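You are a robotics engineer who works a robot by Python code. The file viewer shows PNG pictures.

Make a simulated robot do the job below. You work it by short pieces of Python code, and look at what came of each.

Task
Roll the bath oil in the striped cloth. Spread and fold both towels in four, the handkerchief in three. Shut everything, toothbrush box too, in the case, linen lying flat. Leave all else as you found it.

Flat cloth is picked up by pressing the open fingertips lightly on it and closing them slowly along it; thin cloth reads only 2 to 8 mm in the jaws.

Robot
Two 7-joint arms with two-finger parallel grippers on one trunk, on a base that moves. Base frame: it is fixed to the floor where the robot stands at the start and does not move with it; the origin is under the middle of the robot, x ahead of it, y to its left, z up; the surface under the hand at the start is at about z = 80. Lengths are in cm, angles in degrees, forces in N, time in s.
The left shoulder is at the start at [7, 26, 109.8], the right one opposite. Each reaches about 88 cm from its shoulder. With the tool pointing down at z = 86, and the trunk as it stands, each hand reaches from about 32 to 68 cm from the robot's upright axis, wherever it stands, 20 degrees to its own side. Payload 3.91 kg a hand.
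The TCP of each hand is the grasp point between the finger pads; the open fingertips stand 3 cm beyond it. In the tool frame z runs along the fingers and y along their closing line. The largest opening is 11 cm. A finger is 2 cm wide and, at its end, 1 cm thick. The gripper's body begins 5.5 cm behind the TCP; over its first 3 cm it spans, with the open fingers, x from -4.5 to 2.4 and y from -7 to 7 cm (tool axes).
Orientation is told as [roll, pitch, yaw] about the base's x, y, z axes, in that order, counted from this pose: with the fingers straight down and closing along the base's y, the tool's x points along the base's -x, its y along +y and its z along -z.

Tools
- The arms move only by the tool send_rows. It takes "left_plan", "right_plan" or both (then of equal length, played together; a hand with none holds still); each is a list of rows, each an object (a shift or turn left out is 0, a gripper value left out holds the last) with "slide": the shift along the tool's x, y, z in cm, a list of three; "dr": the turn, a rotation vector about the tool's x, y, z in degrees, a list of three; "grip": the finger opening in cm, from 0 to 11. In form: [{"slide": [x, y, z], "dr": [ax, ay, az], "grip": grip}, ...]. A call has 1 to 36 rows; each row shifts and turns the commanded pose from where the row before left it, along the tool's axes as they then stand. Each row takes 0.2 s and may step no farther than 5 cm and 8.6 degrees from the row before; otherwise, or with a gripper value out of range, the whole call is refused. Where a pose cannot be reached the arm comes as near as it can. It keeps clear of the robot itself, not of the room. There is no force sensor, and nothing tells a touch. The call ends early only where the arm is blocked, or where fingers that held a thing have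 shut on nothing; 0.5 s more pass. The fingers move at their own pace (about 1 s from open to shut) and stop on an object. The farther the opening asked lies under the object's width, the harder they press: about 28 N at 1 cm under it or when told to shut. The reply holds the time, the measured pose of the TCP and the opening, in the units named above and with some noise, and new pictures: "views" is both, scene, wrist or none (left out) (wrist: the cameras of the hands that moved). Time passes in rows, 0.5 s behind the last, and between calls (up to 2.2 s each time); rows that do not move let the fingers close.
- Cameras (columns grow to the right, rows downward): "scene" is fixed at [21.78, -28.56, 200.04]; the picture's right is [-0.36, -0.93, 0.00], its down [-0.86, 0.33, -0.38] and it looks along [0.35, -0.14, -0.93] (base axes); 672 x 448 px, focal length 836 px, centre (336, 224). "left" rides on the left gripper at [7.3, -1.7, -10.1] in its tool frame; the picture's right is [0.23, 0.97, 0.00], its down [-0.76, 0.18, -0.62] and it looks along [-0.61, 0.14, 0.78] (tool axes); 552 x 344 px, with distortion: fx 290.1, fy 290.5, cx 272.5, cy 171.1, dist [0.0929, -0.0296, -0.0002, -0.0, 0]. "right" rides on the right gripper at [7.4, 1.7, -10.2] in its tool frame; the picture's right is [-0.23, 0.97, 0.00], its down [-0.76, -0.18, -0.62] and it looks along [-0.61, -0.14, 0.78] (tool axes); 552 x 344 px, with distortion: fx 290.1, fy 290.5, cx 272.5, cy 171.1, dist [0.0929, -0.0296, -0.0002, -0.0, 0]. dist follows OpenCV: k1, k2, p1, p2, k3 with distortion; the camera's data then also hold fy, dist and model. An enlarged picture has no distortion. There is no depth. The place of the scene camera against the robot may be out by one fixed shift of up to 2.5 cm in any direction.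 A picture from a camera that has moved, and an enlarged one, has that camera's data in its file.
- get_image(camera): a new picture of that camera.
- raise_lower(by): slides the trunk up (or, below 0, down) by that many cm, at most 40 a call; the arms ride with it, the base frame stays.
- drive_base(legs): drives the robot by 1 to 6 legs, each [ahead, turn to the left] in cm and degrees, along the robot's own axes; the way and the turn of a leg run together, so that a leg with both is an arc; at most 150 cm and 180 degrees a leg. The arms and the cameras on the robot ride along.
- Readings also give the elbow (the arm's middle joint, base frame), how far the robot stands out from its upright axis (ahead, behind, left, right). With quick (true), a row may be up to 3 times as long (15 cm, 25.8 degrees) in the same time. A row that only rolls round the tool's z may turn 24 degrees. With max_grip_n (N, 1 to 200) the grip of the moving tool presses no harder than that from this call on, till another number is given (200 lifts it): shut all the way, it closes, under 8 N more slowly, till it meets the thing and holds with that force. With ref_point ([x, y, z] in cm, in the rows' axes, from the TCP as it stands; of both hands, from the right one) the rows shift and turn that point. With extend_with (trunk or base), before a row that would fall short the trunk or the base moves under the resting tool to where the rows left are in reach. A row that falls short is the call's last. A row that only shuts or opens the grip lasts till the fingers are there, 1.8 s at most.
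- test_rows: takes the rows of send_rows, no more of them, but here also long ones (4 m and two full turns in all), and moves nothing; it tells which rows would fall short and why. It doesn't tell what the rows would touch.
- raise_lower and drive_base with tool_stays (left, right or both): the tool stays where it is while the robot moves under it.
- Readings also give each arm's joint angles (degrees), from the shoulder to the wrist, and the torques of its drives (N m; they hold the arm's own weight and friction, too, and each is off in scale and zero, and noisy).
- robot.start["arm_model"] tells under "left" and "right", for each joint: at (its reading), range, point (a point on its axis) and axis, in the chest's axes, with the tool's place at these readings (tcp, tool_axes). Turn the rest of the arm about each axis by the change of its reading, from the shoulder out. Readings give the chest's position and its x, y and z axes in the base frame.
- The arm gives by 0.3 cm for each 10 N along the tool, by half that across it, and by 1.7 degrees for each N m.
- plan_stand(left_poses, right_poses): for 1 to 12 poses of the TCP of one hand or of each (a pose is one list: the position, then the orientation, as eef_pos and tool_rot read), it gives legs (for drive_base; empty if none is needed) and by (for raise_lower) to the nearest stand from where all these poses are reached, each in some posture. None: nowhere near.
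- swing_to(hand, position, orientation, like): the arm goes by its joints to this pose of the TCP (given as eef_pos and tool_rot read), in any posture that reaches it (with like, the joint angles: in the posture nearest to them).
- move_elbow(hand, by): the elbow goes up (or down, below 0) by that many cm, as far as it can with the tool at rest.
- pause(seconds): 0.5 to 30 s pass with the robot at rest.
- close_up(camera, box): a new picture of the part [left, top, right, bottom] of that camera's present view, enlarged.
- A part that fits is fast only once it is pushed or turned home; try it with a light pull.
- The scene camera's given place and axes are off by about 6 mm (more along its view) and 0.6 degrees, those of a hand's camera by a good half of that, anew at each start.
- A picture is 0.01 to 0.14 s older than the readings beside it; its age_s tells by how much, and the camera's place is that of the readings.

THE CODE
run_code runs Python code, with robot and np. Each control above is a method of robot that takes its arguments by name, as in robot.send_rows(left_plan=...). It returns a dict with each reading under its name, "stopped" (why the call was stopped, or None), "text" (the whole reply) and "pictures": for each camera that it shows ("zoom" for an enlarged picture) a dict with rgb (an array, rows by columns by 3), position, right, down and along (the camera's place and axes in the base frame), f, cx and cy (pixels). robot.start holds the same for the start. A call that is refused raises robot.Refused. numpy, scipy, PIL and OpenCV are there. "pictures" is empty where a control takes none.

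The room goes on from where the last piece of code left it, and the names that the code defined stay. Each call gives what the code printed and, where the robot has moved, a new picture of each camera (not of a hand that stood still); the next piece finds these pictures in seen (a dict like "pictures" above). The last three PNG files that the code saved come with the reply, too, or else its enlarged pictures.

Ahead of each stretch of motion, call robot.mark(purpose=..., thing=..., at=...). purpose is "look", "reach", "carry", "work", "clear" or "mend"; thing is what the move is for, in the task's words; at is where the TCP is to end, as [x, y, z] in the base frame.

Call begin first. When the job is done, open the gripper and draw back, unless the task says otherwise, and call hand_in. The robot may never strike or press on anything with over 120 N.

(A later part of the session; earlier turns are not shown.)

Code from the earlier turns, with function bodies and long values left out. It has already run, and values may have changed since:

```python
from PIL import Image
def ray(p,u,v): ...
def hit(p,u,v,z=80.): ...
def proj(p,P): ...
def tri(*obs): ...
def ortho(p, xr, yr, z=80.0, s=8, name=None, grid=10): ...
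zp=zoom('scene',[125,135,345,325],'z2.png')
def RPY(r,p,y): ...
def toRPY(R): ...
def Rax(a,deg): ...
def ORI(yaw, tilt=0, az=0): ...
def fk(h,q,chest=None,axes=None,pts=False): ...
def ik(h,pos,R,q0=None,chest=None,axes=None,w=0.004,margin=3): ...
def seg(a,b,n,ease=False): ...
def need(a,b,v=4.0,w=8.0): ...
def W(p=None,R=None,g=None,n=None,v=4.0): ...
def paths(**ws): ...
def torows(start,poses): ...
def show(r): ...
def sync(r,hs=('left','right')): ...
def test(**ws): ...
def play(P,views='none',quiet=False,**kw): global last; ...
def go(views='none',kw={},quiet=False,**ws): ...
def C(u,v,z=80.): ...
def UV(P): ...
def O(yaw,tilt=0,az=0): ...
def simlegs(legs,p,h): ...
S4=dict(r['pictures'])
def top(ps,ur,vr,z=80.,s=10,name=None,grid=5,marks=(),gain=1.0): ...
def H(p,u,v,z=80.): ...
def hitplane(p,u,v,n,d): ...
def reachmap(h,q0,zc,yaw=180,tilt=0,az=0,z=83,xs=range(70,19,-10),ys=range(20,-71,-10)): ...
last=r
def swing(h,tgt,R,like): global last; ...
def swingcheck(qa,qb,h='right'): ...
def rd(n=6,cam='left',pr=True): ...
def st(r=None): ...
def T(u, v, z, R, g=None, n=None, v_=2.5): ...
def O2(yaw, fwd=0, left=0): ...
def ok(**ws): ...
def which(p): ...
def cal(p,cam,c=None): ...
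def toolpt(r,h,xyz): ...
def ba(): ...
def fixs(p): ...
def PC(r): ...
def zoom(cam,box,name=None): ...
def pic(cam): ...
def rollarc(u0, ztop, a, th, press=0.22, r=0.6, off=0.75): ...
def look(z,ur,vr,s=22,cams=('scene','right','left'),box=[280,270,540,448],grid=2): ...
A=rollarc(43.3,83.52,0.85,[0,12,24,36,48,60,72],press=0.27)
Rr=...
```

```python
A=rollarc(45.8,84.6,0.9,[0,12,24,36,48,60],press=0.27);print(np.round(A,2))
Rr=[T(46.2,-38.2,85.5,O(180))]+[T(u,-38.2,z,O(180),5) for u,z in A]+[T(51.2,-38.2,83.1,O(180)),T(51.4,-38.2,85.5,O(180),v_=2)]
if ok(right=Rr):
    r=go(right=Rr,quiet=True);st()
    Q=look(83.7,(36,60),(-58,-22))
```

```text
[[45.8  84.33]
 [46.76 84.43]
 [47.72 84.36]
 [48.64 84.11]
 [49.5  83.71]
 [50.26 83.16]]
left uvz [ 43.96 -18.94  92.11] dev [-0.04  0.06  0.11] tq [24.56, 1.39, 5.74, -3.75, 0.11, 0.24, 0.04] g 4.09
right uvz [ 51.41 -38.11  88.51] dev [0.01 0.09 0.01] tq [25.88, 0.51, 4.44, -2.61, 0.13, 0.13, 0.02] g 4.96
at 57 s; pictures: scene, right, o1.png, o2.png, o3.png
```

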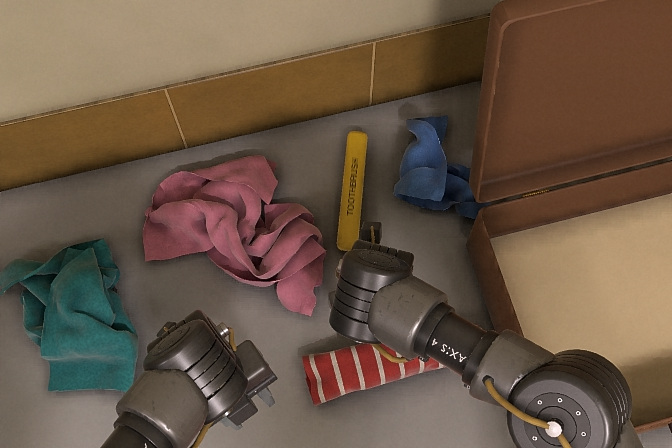

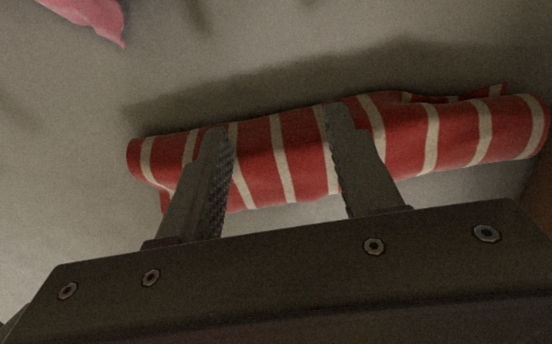

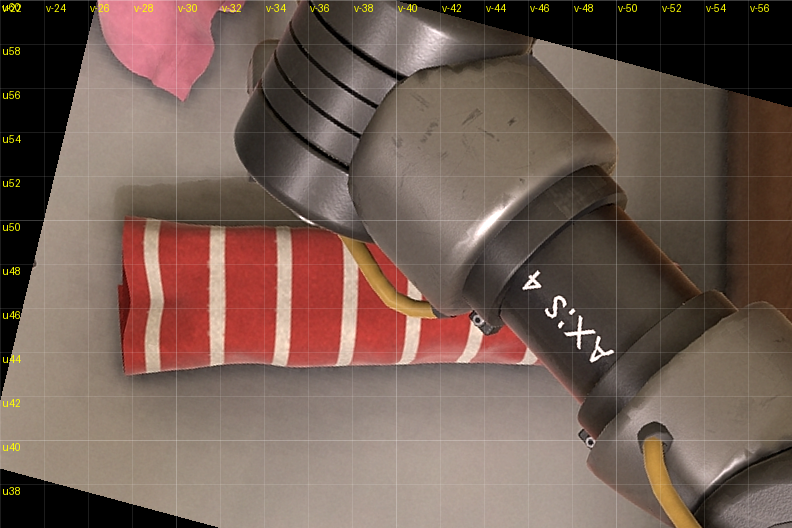

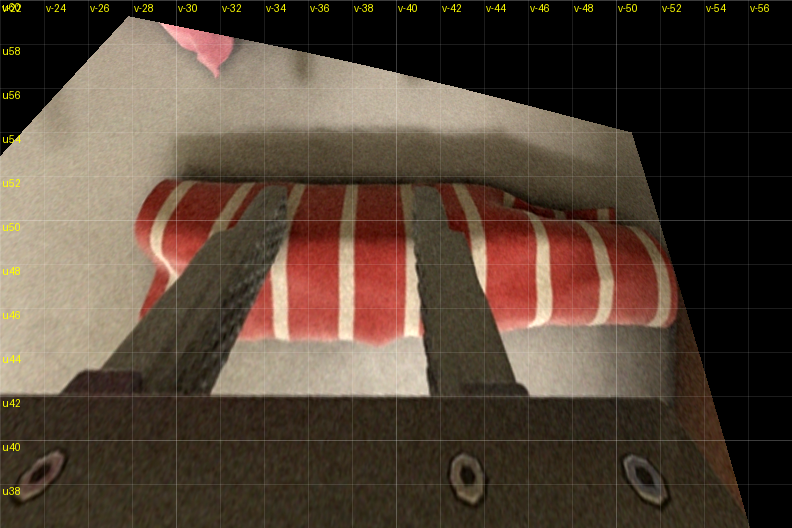

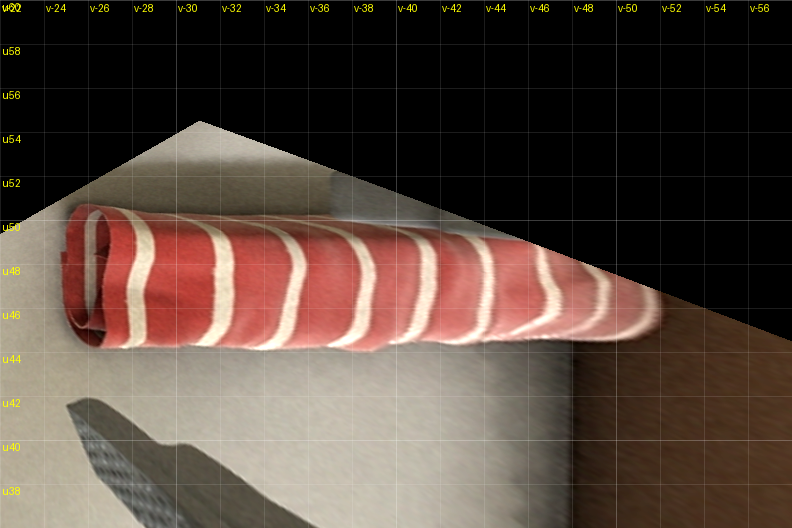

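```python
print(last['right_joint angles'])
Rr=[T(47.2,-38.3,87,O(115),9),T(47.2,-38.5,84.5,O(90),9),T(47.2,-38.5,80.75,O(90),9,v_=2)]
if ok(right=Rr):
    robot.mark(purpose='reach',thing='rolled bath oil',at=list(C(47.2,-38.5,83.75)))
    r=go(right=Rr+[W(g=0)],kw=dict(max_grip_n=16),quiet=True,views='wrist');st()
```

```text
[107.1, -3.0, -127.0, 54.0, -68.2, 35.6, -30.8]
left uvz [ 43.95 -18.93  92.1 ] dev [-0.05  0.07  0.1 ] tq [24.55, 1.42, 5.62, -3.74, 0.13, 0.28, 0.0] g 4.09
right uvz [ 47.22 -38.39  83.88] dev [0.02 0.11 0.13] tq [24.19, -0.34, 6.2, -0.69, 0.03, -0.1, 0.06] g 4.71
at 64 s; pictures: scene, right
```

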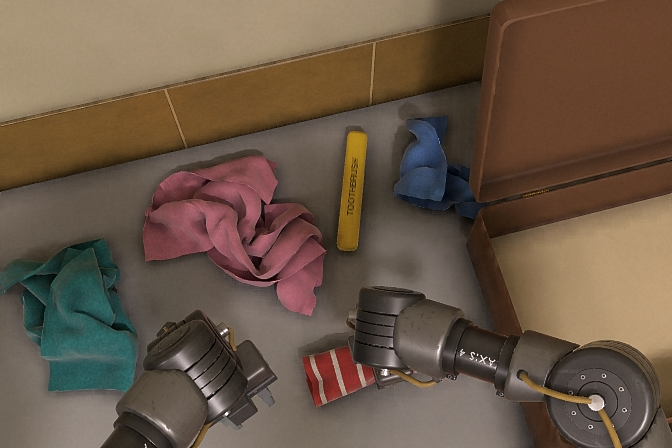

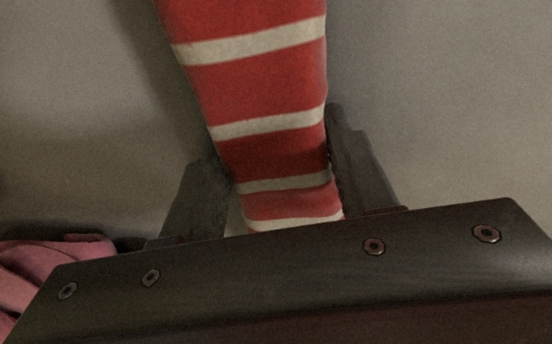

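```python
robot.mark(purpose='carry',thing='rolled bath oil',at=list(C(45,-92,85)))
r=go(right=[W(C(47,-38.5,90),v=3),W(C(45,-48,102),O(130))],left=[W(C(44,-17,94)),W(C(42,-10,97),O(180))],quiet=True)
r=robot.drive_base(legs=[[21,-0.9]],tool_stays='right');last=r;sync(r);show(r)
Rr=[W(C(45,-80,102),O(180))]
if ok(right=Rr):
    r=go(right=Rr,views='both');P=PC(r)
    top(P['right'],(15,70),(-125,-50),92,12,'o1.png',gain=1.6)
    top(P['right'],(15,70),(-125,-50),80.8,12,'o2.png',gain=1.6)
```

```text
left [62.0, -17.43, 97.08] [0.0, -0.1, 173.1] grip 4.09 dev [0. 0. 0.] 0.0 q [124.9, 17.5, -125.3, 92.7, -65.1, 32.0, -18.9] elb [46.0, 0.7, 129.4]
right [39.89, -52.49, 102.04] [0.1, 0.0, 124.0] grip 4.68 dev [0. 0. 0.] 0.0 q [135.1, 29.6, -106.8, 133.0, -67.3, 32.7, 64.0] elb [31.4, -75.3, 133.5]
t 70.5 base [4.44, -30.17, -6.1] chest [4.22, -30.01, 109.73] stopped None
rows 9 right hand would fall short: row 8, 9 (row 8: joint 3, 5 at its end (1 is at the shoulder); short by 0.5 cm and 1.0 degrees; another posture of the arm reaches the last pose; with extend_with the robot looks for a place from which the rows are in reach)
at 70 s; pictures: scene, right, left
```

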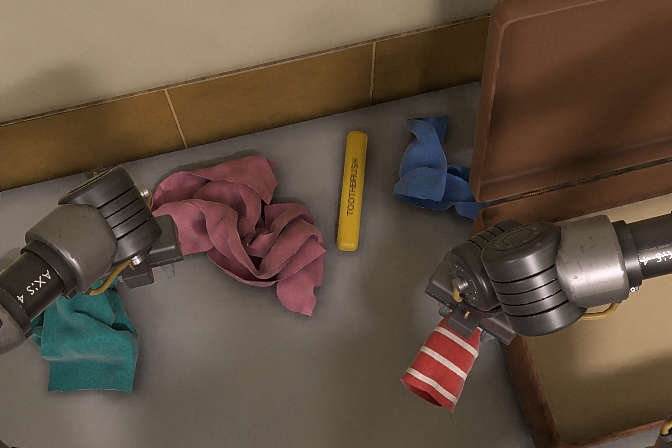

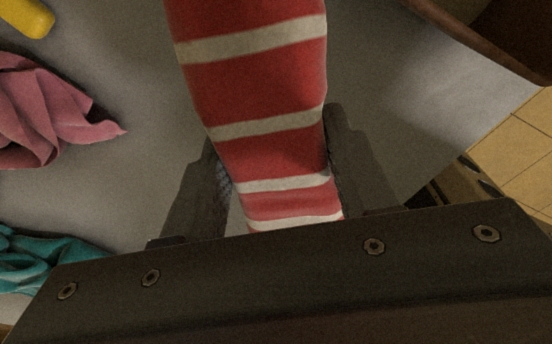

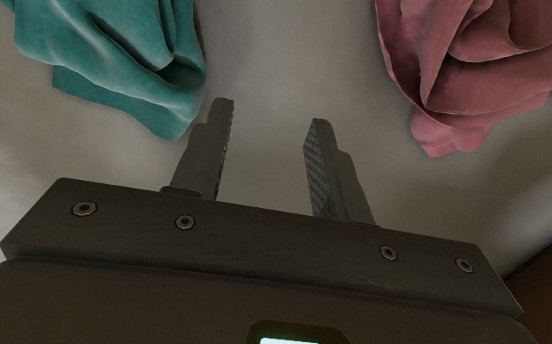

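```python
def rmap(h,zc,z,R,us,vs,q0):
    ch=np.array(last['chest position']);ch[2]=zc
    print(h,'chest',zc,'z',z,' v:',list(vs))
    for u in us:
        s=''
        for v in vs:
            q,e,a=ik(h,C(u,v,z),R,q0,ch,None,margin=2)
            s+=' O' if e<0.15 and a<0.7 else ' .'
        print(u,s)
q0=[125,25,-115,115,-65,30,0]
for zc,z in((110,102),(118,102),(124,102),(110,85),(118,85),(124,85)):
    rmap('right',zc,z,O(180),[75,65,55,45,35],range(-20,-101,-10),q0)
```

```text
right chest 110 z 102  v: [-20, -30, -40, -50, -60, -70, -80, -90, -100]
75  . . . O . . . . .
65  . O O O O O O . .
55  O O O O O O O . .
45  O O O O O O . . .
35  O O . . . . . . .
right chest 118 z 102  v: [-20, -30, -40, -50, -60, -70, -80, -90, -100]
75  . . O O O O . . .
65  . O O O O O O O .
55  O O O O O O O O .
45  O O O O O O . . .
35  O O . . . . . . .
right chest 124 z 102  v: [-20, -30, -40, -50, -60, -70, -80, -90, -100]
75  . . O O O O . . .
65  . O O O O O O O .
55  O O O O O O O O O
45  O O O O O O O . .
35  O O . . . . . . .
right chest 110 z 85  v: [-20, -30, -40, -50, -60, -70, -80, -90, -100]
75  . . O O O O . . .
65  . O O O O O O O .
55  O O O O O O O O O
45  O O O O O O O O O
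35  O O . . . . . . .
right chest 118 z 85  v: [-20, -30, -40, -50, -60, -70, -80, -90, -100]
75  . . O O O O . . .
65  . O O O O O O O .
55  O O O O O O O O O
45  O O O O O O O O O
35  O O O . . . O O O
right chest 124 z 85  v: [-20, -30, -40, -50, -60, -70, -80, -90, -100]
75  . . O O O O . . .
65  . O O O O O O O .
55  O O O O O O O O O
45  O O O O O O O O O
35  O O O O . O O O O
at 70 s; pictures: none, as the robot has not moved
```

```python
r=robot.raise_lower(by=14,tool_stays='both');last=r;show(r)
Rr=[W(C(47,-80,100.5),O(180))]
if ok(right=Rr):
    r=go(right=Rr,views='both');P=PC(r)
    top(P['right'],(15,70),(-125,-50),92,12,'o1.png',gain=1.6)
    top(P['right'],(15,70),(-125,-50),80.8,12,'o2.png',gain=1.6)
```

```text
left [61.97, -17.44, 97.03] [0.0, -0.1, 173.1] grip 4.09 dev [-0.03 -0.01 -0.05] 0.0 q [110.2, 17.5, -128.4, 93.5, -57.0, 17.4, -16.2] elb [49.9, 0.3, 134.6]
right [39.89, -52.5, 101.97] [0.1, 0.0, 124.0] grip 4.68 dev [ 0.   -0.01 -0.07] 0.0 q [116.6, 25.9, -115.0, 137.0, -64.3, 7.4, 67.4] elb [38.7, -74.0, 138.3]
t 73.0 base [4.42, -30.17, -6.1] chest [4.21, -30.01, 123.69] stopped None
left [62.0, -17.4, 97.06] [0.0, -0.1, 173.1] grip 4.09 dev [ 0.    0.03 -0.02] 0.0 q [110.2, 17.5, -128.4, 93.5, -57.0, 17.4, -16.2] elb [49.9, 0.3, 134.71]
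right [38.18, -84.52, 100.51] [0.3, 0.1, 173.8] grip 4.68 dev [-0.05  0.02  0.01] 0.3 q [126.5, 72.9, -129.8, 115.0, -81.7, 7.0, -50.9] elb [16.4, -93.2, 130.2]
t 75.4 base [4.42, -30.17, -6.1] chest [4.24, -29.96, 123.78] stopped None
at 75 s; pictures: scene, right, o1.png, o2.png
```

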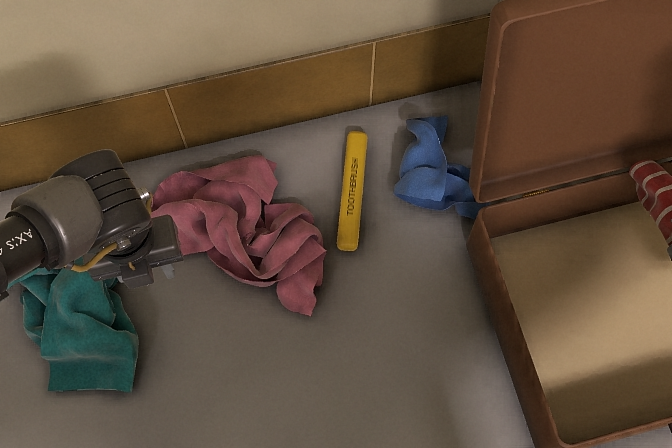

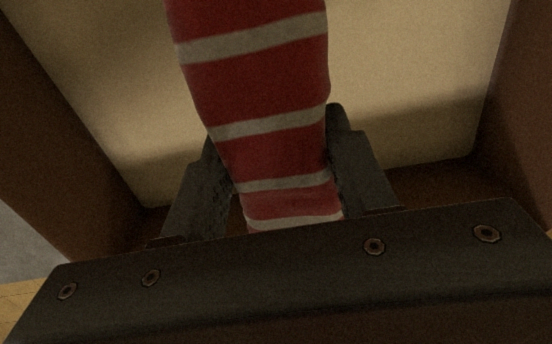

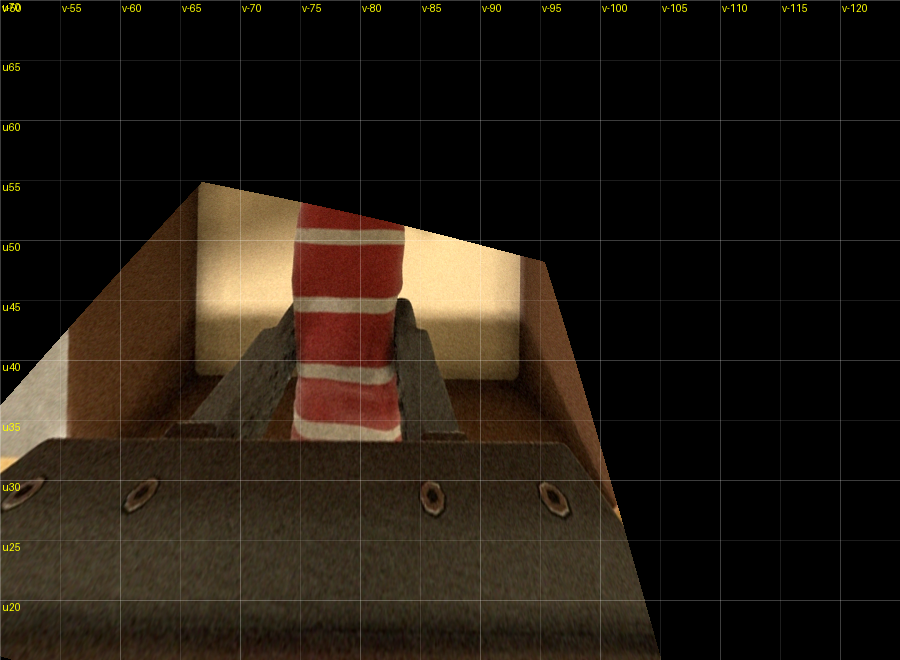

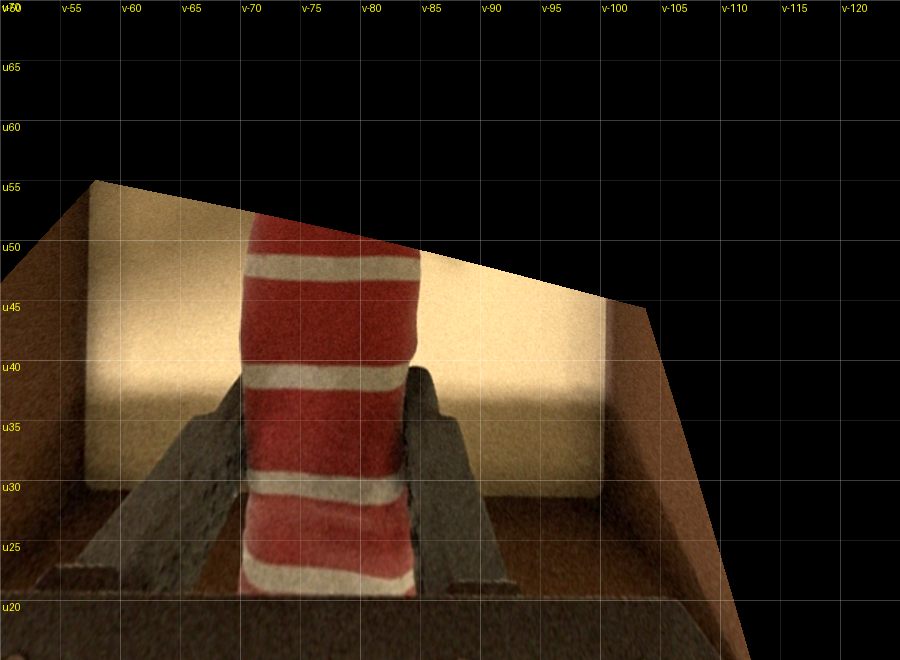

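```python
P11=P
X,e=tri((cal(S4['right'],'right'),153,105),(P11['right'],146,208));print(UV(X).round(2),e)
for z in(80.3,80.8,81.3,82):
    print(z,H(cal(S4['right'],'right'),153,105,z),H(P11['right'],146,208,z),H(P11['right'],473,156,z),H(P11['right'],510,3,z),'left line',H(cal(S4['right'],'right'),90,8,z),H(P11['right'],12,8,z),'scene back',H(P11['scene'],520,231,z))
sc=P11['scene']
for z in(91,92,93):print(z,'rim',H(sc,490,245,z),H(sc,545,425,z),H(sc,600,440,z),H(sc,520,203,z))
zoom('scene',[460,150,672,448],'z1.png')
```

```text
[ 29.23 -57.34  80.72] [0.11, 0.11]
80.3 [ 29.06 -57.21  80.3 ] [ 28.88 -56.88  80.3 ] [  27.89 -100.94   80.3 ] [  44.81 -100.8    80.3 ] left line [ 40.16 -57.21  80.3 ] [ 54.33 -58.06  80.3 ] scene back [ 61.02 -64.72  80.3 ]
80.8 [ 29.22 -57.5   80.8 ] [ 29.31 -57.28  80.8 ] [  28.33 -100.62   80.8 ] [  44.97 -100.48   80.8 ] left line [ 40.16 -57.49  80.8 ] [ 54.34 -58.44  80.8 ] scene back [ 60.86 -64.56  80.8 ]
81.3 [ 29.39 -57.79  81.3 ] [ 29.73 -57.69  81.3 ] [  28.78 -100.29   81.3 ] [  45.13 -100.16   81.3 ] left line [ 40.16 -57.78  81.3 ] [ 54.34 -58.83  81.3 ] scene back [ 60.7  -64.39  81.3 ]
82 [ 29.62 -58.19  82.  ] [ 30.33 -58.26  82.  ] [ 29.39 -99.85  82.  ] [ 45.36 -99.71  82.  ] left line [ 40.17 -58.18  82.  ] [ 54.35 -59.37  82.  ] scene back [ 60.48 -64.16  82.  ]
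91 rim [ 56.75 -56.49  91.  ] [ 31.73 -55.26  91.  ] [ 28.16 -61.33  91.  ] [ 61.64 -62.64  91.  ]
92 rim [ 56.44 -56.2   92.  ] [ 31.66 -54.99  92.  ] [ 28.12 -61.    92.  ] [ 61.29 -62.3   92.  ]
93 rim [ 56.14 -55.92  93.  ] [ 31.58 -54.71  93.  ] [ 28.07 -60.67  93.  ] [ 60.93 -61.96  93.  ]
at 76 s; pictures: z1.png
```

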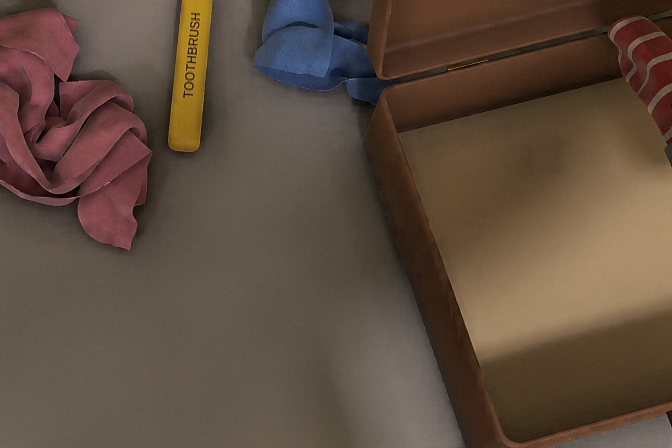

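```python
Rp=O2(179,0,-11)
Rr=[W(C(43.5,-87,95),O2(179,0,-6)),W(C(43.2,-90.5,88.5),Rp,v=3),W(C(43.2,-93.5,86),v=2),W(C(43.2,-95,84.95),v=1.2)]
if ok(right=Rr):
    r=go(right=Rr,views='wrist',quiet=True);st()
```

```text
left uvz [ 63.43 -10.74  97.1 ] dev [-0.07  0.    0.02] tq [24.1, -0.19, 5.9, -2.68, -0.07, 0.09, 0.0] g 4.09
right uvz [ 43.16 -94.96  85.09] dev [-0.04  0.04  0.14] tq [10.73, -1.61, 6.57, 0.0, -0.13, -0.7, 0.07] g 4.68
at 79 s; pictures: scene, right
```

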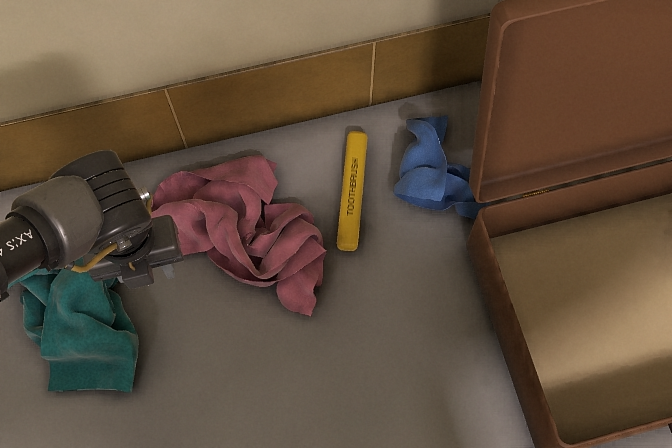

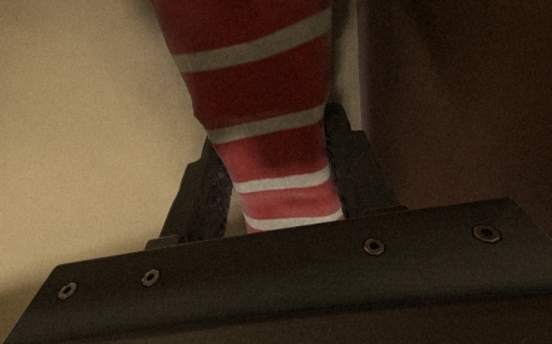

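```python
robot.mark(purpose='clear',thing='rolled bath oil',at=list(C(47,-90,99)))
Rr=[W(g=6.3),W(C(43.2,-94,90),v=2.5),W(C(48,-88,99),O2(180,5,-3),6.3)]
if ok(right=Rr):
    r=go(right=Rr,views='both',quiet=True);st();P=PC(r)
    top(P['right'],(25,65),(-108,-60),83.5,16,'o1.png',gain=1.8)
zz=zoom('scene',[300,100,500,260],'z1.png')
top(zz,(60,92),(-64,-30),82,22,'o2.png',gain=1.4,grid=2)
```

```text
left uvz [ 63.45 -10.78  97.11] dev [-0.05 -0.04  0.03] tq [23.79, 0.65, 6.24, -2.35, -0.13, 0.11, 0.03] g 4.09
right uvz [ 47.92 -87.99  99.07] dev [-0.08  0.01  0.07] tq [10.71, -9.26, 8.26, 0.84, 0.16, -0.24, 0.07] g 6.29
at 81 s; pictures: scene, right, o1.png, z1.png, o2.png
```

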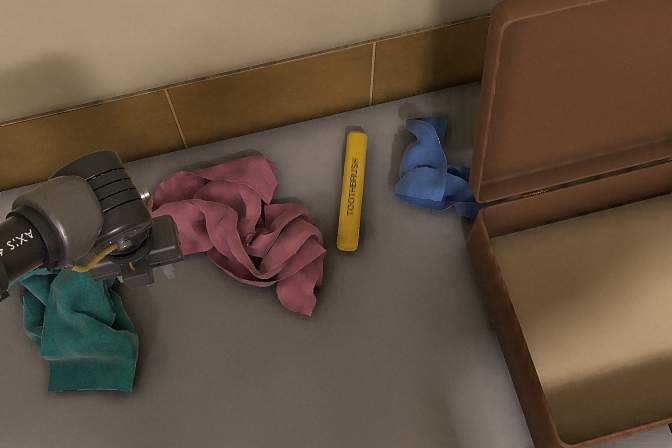

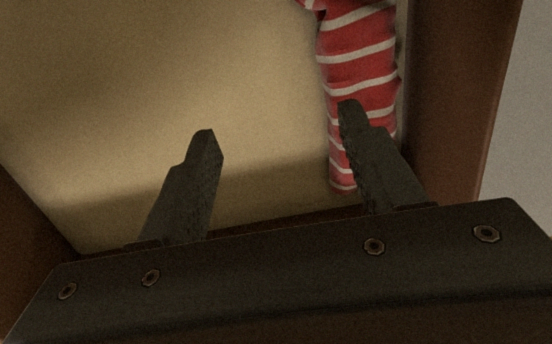

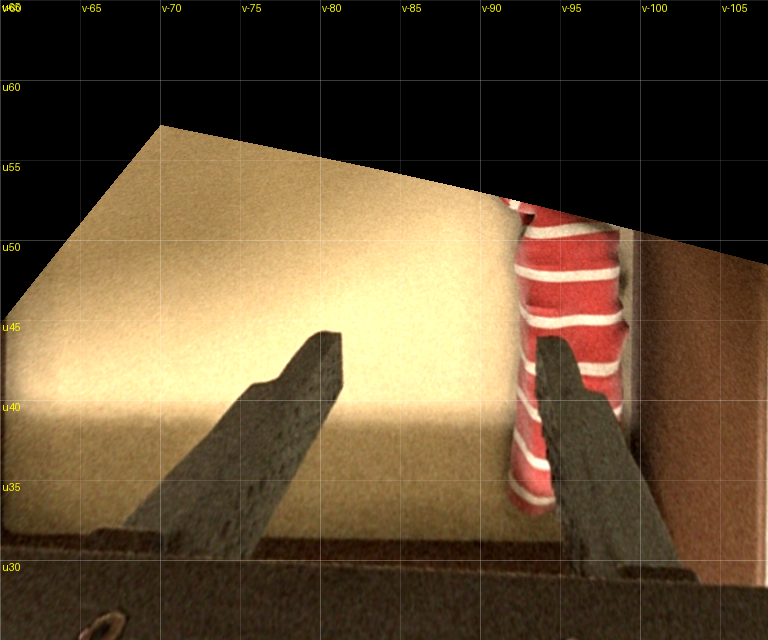

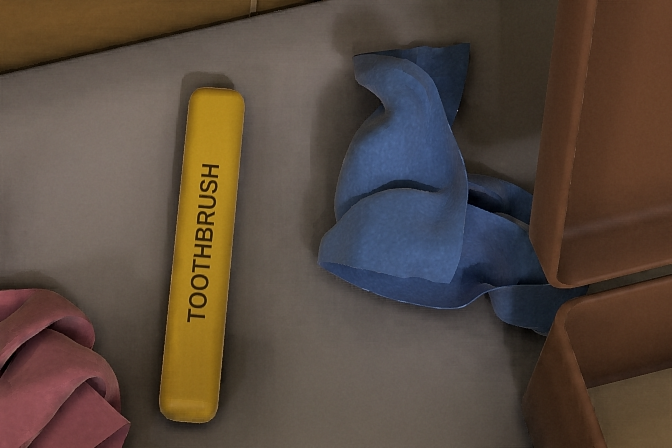

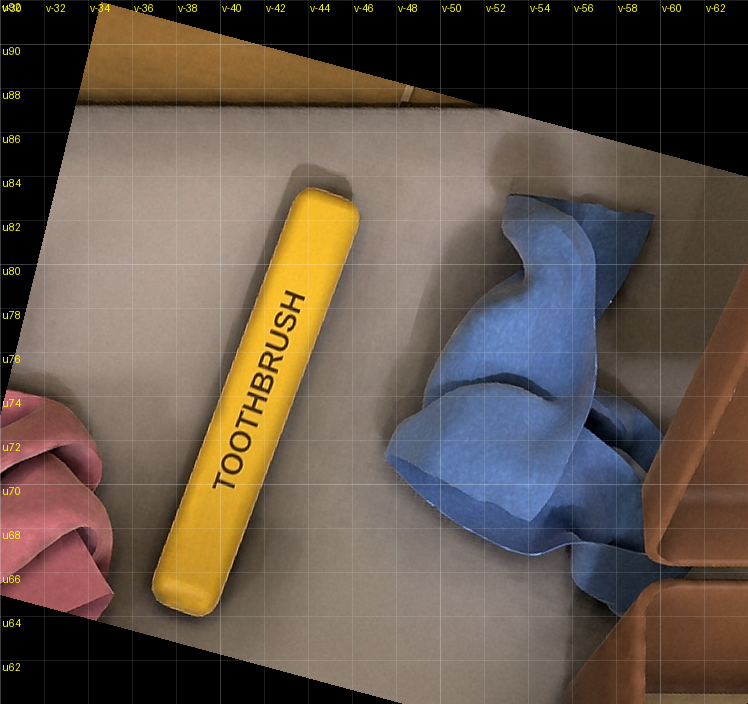

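```python
Rt=O(160,12,-20)
Rr=[W(C(50,-60,99),O2(170,5,0),6),T(66,-42,89,Rt,6,v_=4.5),T(73.3,-41.45,84.5,Rt,6,v_=3)]
if ok(right=Rr+[T(73.3,-41.45,80.6,Rt)]):
    robot.mark(purpose='reach',thing='toothbrush box',at=list(C(72.7,-41.3,83.5)))
    r=go(right=Rr,views='wrist',quiet=True);st();P=PC(r)
    top(P['right'],(60,92),(-56,-30),82,22,'o1.png',gain=1.4,grid=2)
```

```text
left uvz [ 63.44 -10.76  97.12] dev [-0.06 -0.02  0.04] tq [23.22, 0.31, 5.99, -2.64, -0.01, 0.1, -0.01] g 4.09
right uvz [ 72.64 -41.14  87.49] dev [-0.07  0.09  0.06] tq [27.1, -0.33, 6.01, -0.45, 0.23, -0.33, -0.02] g 5.98
at 85 s; pictures: scene, right, o1.png
```

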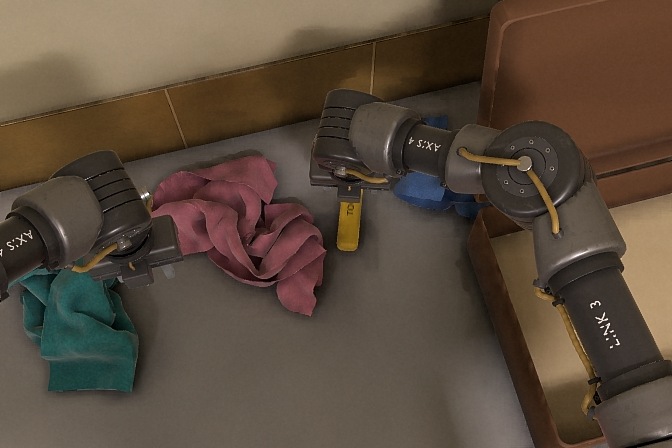

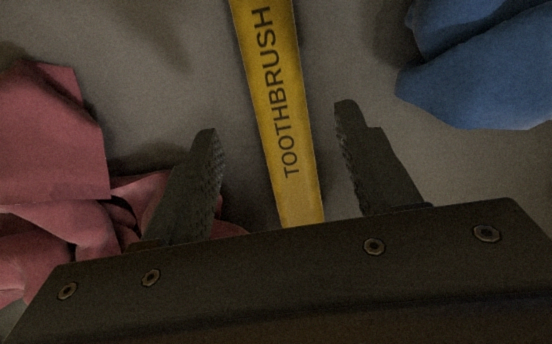

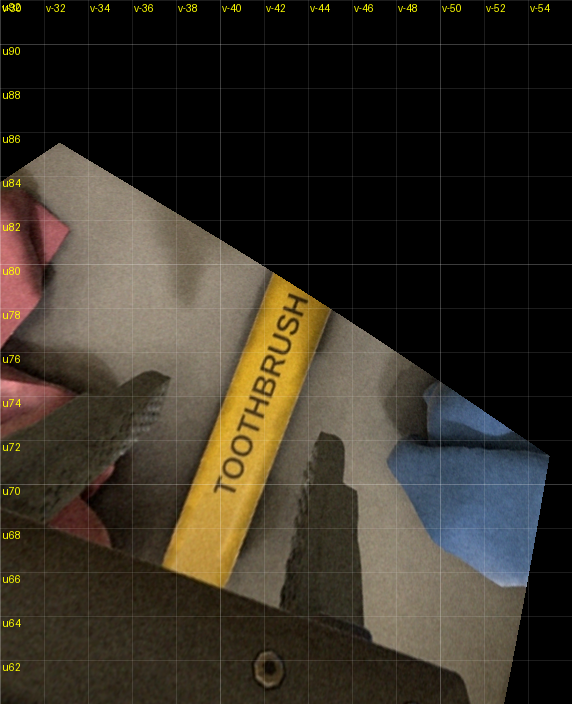

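```python
r=go(right=[T(73.4,-41.55,80.6,Rt,5.5,v_=2),W(g=0)],kw=dict(max_grip_n=10),quiet=True);st()
Rb=O(179,12,-1)
Rr=[T(71,-41.5,88,Rt,v_=3),T(50,-52,96,O(170,12,-10)),T(49,-84,95,Rb),T(49,-88.5,92,Rb)]
robot.mark(purpose='carry',thing='toothbrush box',at=list(C(44,-89.3,84.3)))
if 2<last['right_grip_width']<4 and ok(right=Rr):
    r=go(right=Rr,views='wrist',quiet=True);st();P=PC(r)
    top(P['right'],(25,65),(-108,-70),82,18,'o1.png',gain=1.8)
```

```text
left uvz [ 63.45 -10.74  97.1 ] dev [-0.05  0.    0.02] tq [23.61, -0.18, 6.01, -2.69, -0.04, 0.02, 0.02] g 4.09
right uvz [ 72.83 -41.27  83.56] dev [0.01 0.06 0.03] tq [26.02, -1.04, 5.89, -0.64, 0.07, -0.13, 0.01] g 3.16
left uvz [ 63.45 -10.76  97.11] dev [-0.05 -0.02  0.03] tq [23.52, -0.46, 6.02, -2.85, -0.09, 0.04, -0.02] g 4.09
right uvz [ 48.4  -88.5   94.98] dev [ 0.02 -0.01  0.05] tq [10.64, -6.43, 8.65, 1.36, 0.4, -0.21, 0.13] g 3.16
at 95 s; pictures: scene, right, o1.png
```

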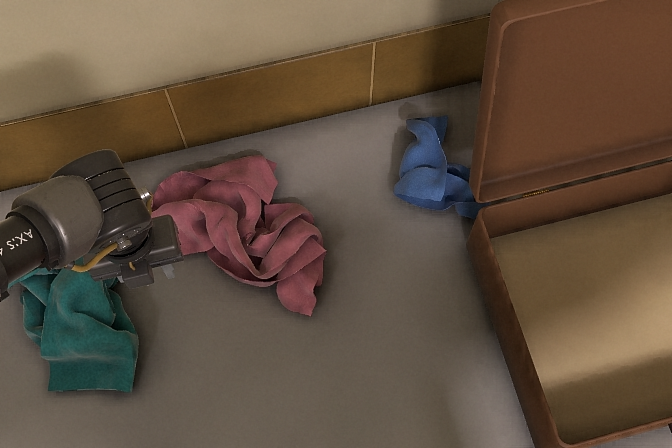

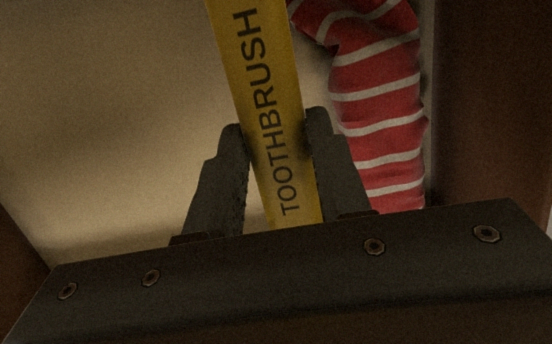

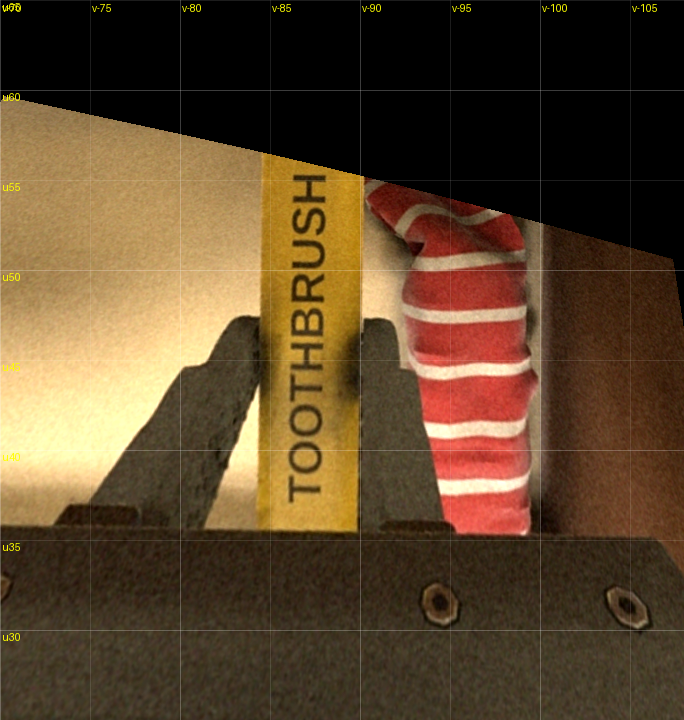

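```python
Rr=[T(48.3,-84.8,86,Rb,v_=3.5),T(48.3,-84.8,81.7,Rb,v_=2.2),T(48.3,-89.6,81.55,Rb,v_=1.7),T(48.3,-89.6,81.3,Rb)]
if ok(right=Rr):
    r=go(right=Rr,views='wrist',quiet=True);st()
```

```text
left uvz [ 63.44 -10.76  97.11] dev [-0.06 -0.02  0.03] tq [23.58, -0.17, 5.86, -2.51, -0.07, 0.03, 0.0] g 4.09
right uvz [ 47.66 -89.65  84.32] dev [-0.02 -0.06  0.09] tq [9.59, -1.85, 7.39, 1.01, 0.58, -0.16, 0.12] g 3.16
at 97 s; pictures: scene, right
```

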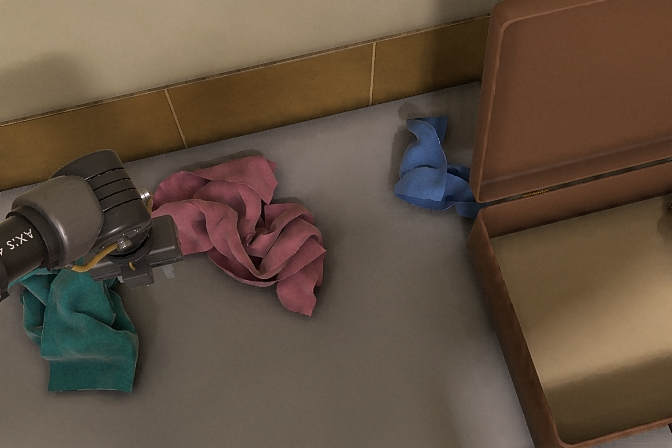

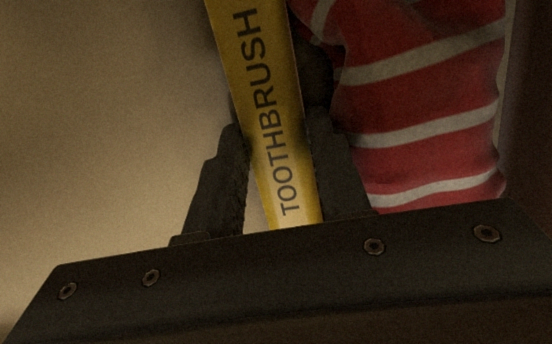

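```python
robot.mark(purpose='clear',thing='toothbrush box',at=list(C(50,-84,100)))
Rr=[W(g=4.3),T(48.3,-89.3,87,Rb,v_=3),T(53,-85,97,O2(180,15,0),4.5)]
if ok(right=Rr):
    r=go(right=Rr,views='wrist',quiet=True);st();P=PC(r)
    top(P['right'],(25,65),(-108,-70),82,18,'o1.png',gain=1.8)
ZP=cal(zp,'scene')
top(ZP,(52,90),(-40,-2),81.5,30,'o2.png',gain=1.5,grid=2)
```

```text
left uvz [ 63.45 -10.74  97.1 ] dev [-0.05  0.    0.02] tq [23.57, 0.45, 6.09, -2.61, -0.04, 0.05, 0.0] g 4.09
right uvz [ 52.26 -84.95 100.02] dev [0.04 0.05 0.12] tq [11.53, -6.32, 8.37, 1.23, 0.45, -0.01, 0.08] g 4.34
at 99 s; pictures: scene, right, o1.png, o2.png
```

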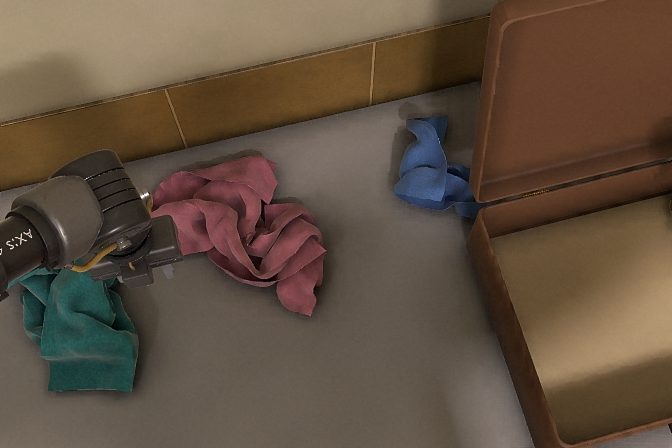

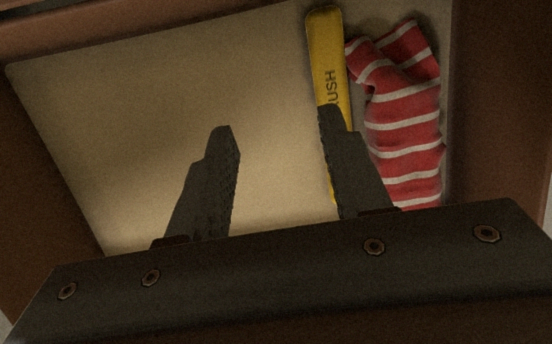

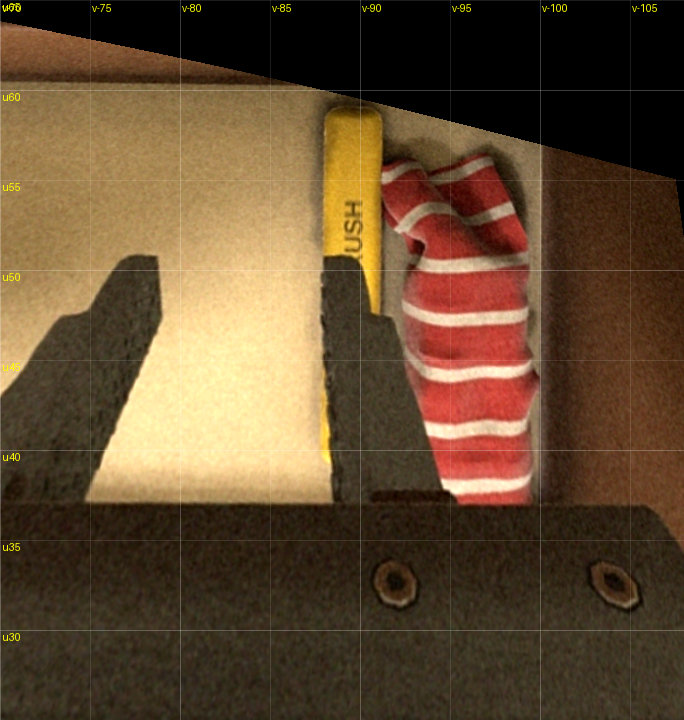

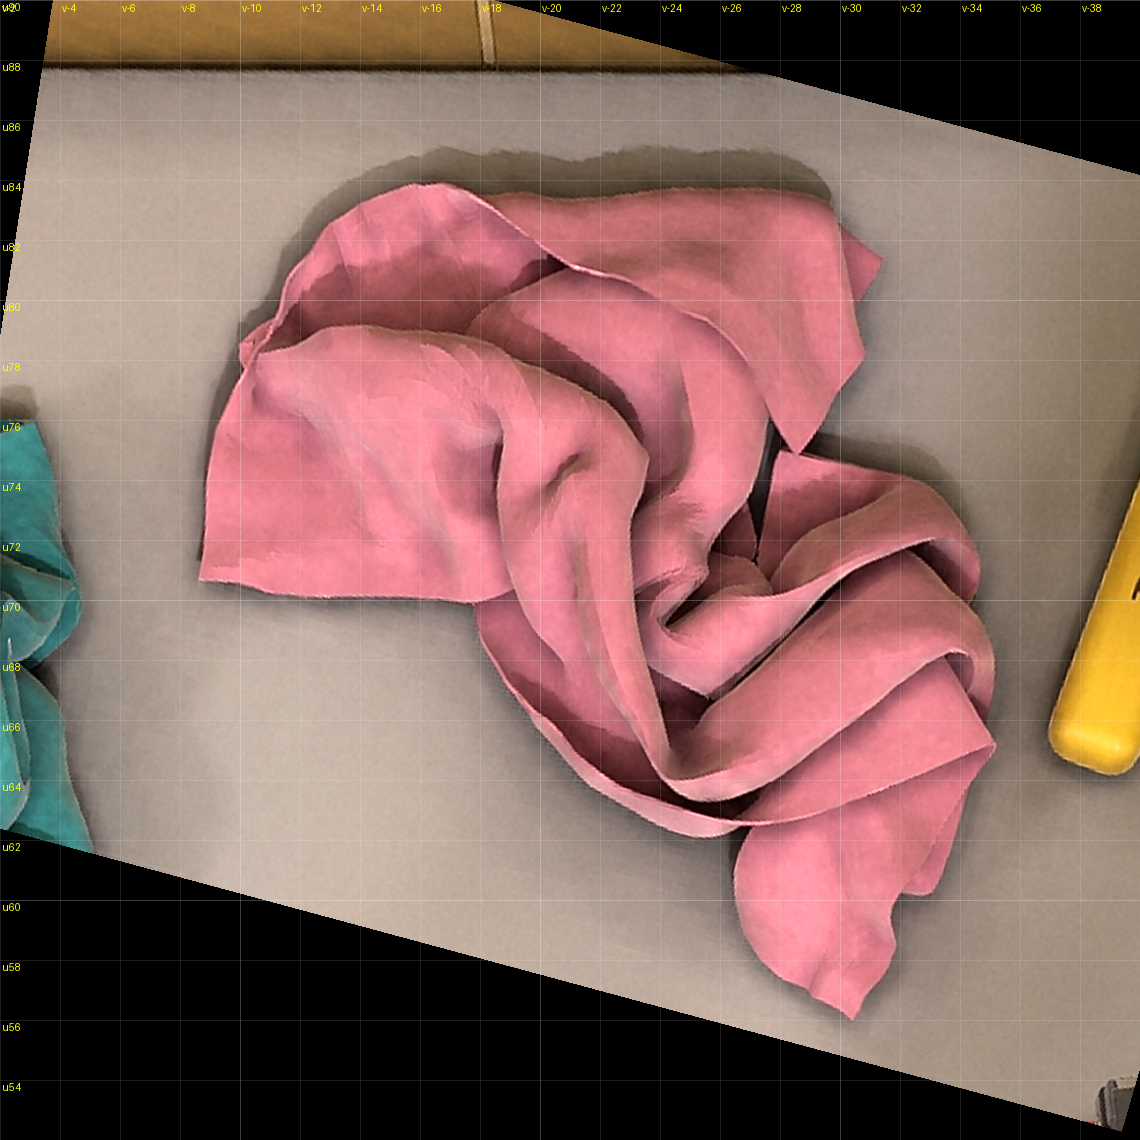

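```python
def bright(p,name,g=1.7):
    Image.fromarray(np.clip(p['rgb'].astype(float)*g,0,255).astype(np.uint8)).save(name)
za=zoom('scene',[200,230,340,323]);bright(za,'z1.png')
zb_=zoom('scene',[200,145,340,238]);bright(zb_,'z2.png')
zc=zoom('left',[350,0,552,170]);bright(zc,'z3.png')
```

```text
at 99 s; pictures: z1.png, z2.png, z3.png
```

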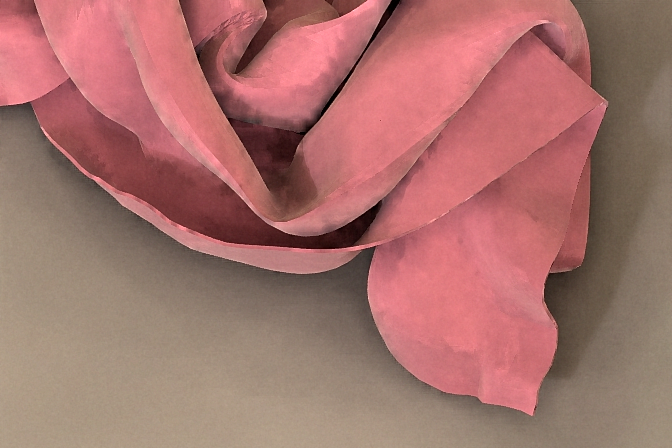

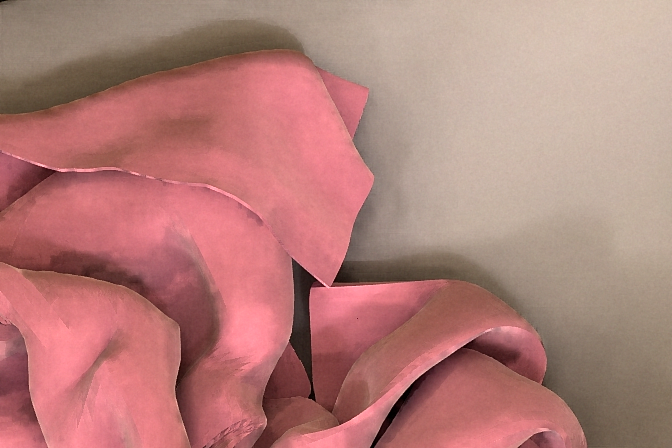

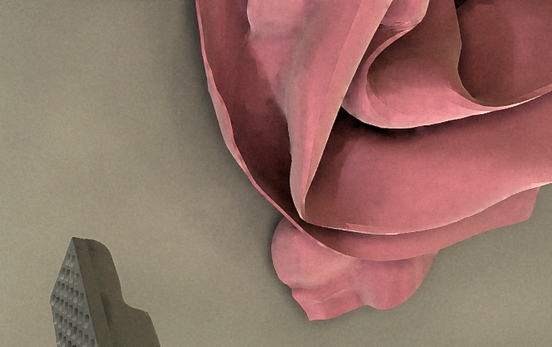

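```python
def T3(*o):
    X,e=tri(*o);return UV(X).round(2),e
print('D',T3((za,607,103),(zc,529,221)))
print('B',T3((za,533,415),(zc,309,320)))
print('bend',T3((za,279,222),(zc,303,219)))
print('inner bend',T3((za,234,74),(zc,370,66)))
P12=P
# earlier right-hand view from above the toothbrush box
Pl=pic('left');Ps=pic('scene')
print(UV(Pl['position']),UV(za['position']))
```

```text
D (array([ 64.31, -34.97,  83.64]), [0.07, 0.07])
B (array([ 56.05, -30.42,  81.16]), [0.04, 0.04])
bend (array([ 62.78, -24.41,  84.97]), [0.03, 0.03])
inner bend (array([ 68.33, -24.23,  83.77]), [0.12, 0.12])
[ 71.17901054  -9.26282974 107.70856147] [ 23.33415228 -25.51675309 199.48486226]
at 99 s; pictures: none, as the robot has not moved
```

```python
robot.mark(purpose='reach',thing='pink towel',at=list(C(71.5,-10.3,83)))
L=[T(68,-10.5,90,O(225),4.5),T(71.5,-10.3,84,O(270),4.5)]
Rr=[T(52,-58,96,O(135),4.5),T(64.5,-37,87.5,O(95),4.5)]
if ok(left=L,right=Rr):
    r=go(left=L,right=Rr,views='both');P=PC(r)
    zr=zoom('right',[130,30,430,217]);bright(zr,'z1.png')
    top(P['left'],(62,82),(-24,-2),80.3,30,'o2.png',gain=1.5,grid=2)
```

```text
left [69.95, -17.86, 87.05] [-0.2, -0.1, -96.5] grip 4.4 dev [-0.05 -0.02  0.05] 0.5 q [88.3, 10.9, -115.0, 55.0, -68.0, 13.1, 46.6] elb [51.8, -4.6, 121.4]
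right [60.11, -43.6, 90.56] [-0.1, 0.2, 89.1] grip 4.34 dev [-0.09  0.04  0.06] 0.3 q [93.1, 4.7, -112.0, 75.1, -69.9, 8.3, 66.0] elb [46.0, -60.9, 124.7]
t 104.2 base [4.42, -30.17, -6.1] chest [4.15, -30.03, 123.81] stopped None
at 104 s; pictures: scene, right, left, z1.png, o2.png
```

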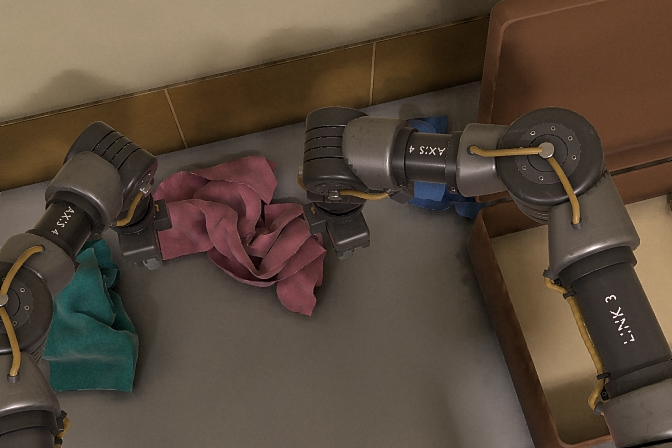

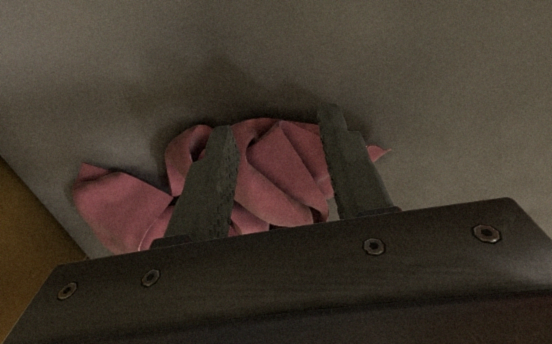

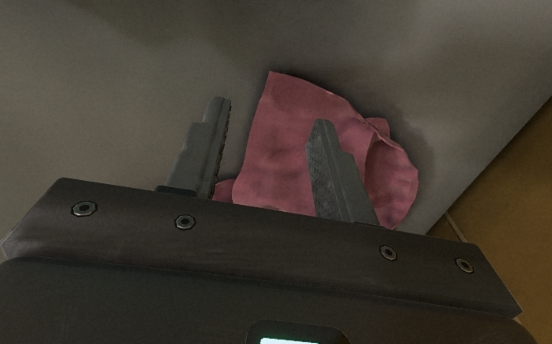

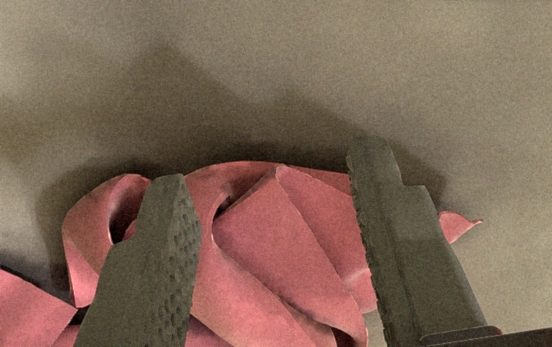

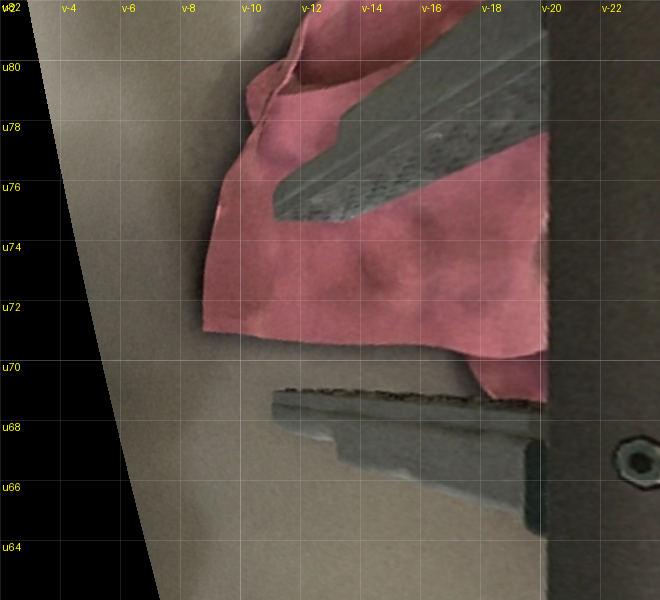

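```python
print('D',T3((za,607,103),(zc,529,221),(zr,277,167)))
def curve(pa,ptsa,pb,ptsb):
    # 3D points of a curve seen in two pictures
    ptsb=np.array(ptsb,float);out=[]
    dense=np.concatenate([np.linspace(ptsb[i],ptsb[i+1],25) for i in range(len(ptsb)-1)])
    for a in ptsa:
        best=min((tri((pa,*a),(pb,*b)) for b in dense),key=lambda t:t[1][0])
        print(a,UV(best[0]).round(2),best[1])
print('lower top edge');curve(za,[(595,135),(580,180),(565,230)],zr,[(280,166),(310,172),(350,176)])
print('hem AD');curve(za,[(560,140),(500,178),(440,218),(380,243)],zr,[(277,175),(300,215),(330,270),(362,335)])
print('hem DE');curve(za,[(580,80),(555,55),(535,33)],zr,[(277,167),(250,190),(215,220)])
zr2=zoom('right',[220,95,340,170]);bright(zr2,'z1.png',1.9)
```

```text
D (array([ 64.37, -35.18,  83.33]), [0.18, 0.19, 0.18])
lower top edge
(595, 135) [ 64.06 -34.51  81.91] [0.01, 0.01]
(580, 180) [ 63.   -33.74  81.19] [0.0, 0.0]
(565, 230) [ 61.85 -32.93  80.24] [0.01, 0.01]
hem AD
(560, 140) [ 64.59 -33.51  80.73] [0.0, 0.0]
(500, 178) [ 63.68 -31.35  81.25] [0.0, 0.0]
(440, 218) [ 63.18 -29.26  80.39] [0.0, 0.0]
(380, 243) [ 61.89 -27.22  83.4 ] [0.0, 0.0]
hem DE
(580, 80) [ 65.52 -34.44  83.06] [0.0, 0.0]
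(555, 55) [ 66.42 -33.89  83.29] [0.01, 0.01]
(535, 33) [ 67.13 -33.48  83.47] [0.1, 0.1]
at 104 s; pictures: z1.png
```

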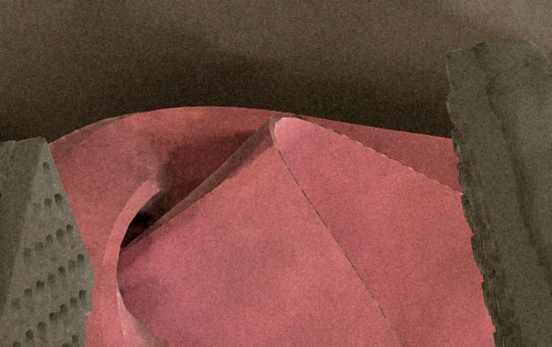

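```python
Rr=[T(56.5,-32,85.5,O(95),4.5,v_=3)]
r=go(right=Rr,views='both',quiet=True);P=PC(r)
zr=zoom('right',[150,20,400,176]);bright(zr,'z1.png')
zs=zoom('scene',[250,255,350,322]);bright(zs,'z2.png')
```

```text
at 106 s; pictures: scene, right, z1.png, z2.png
```

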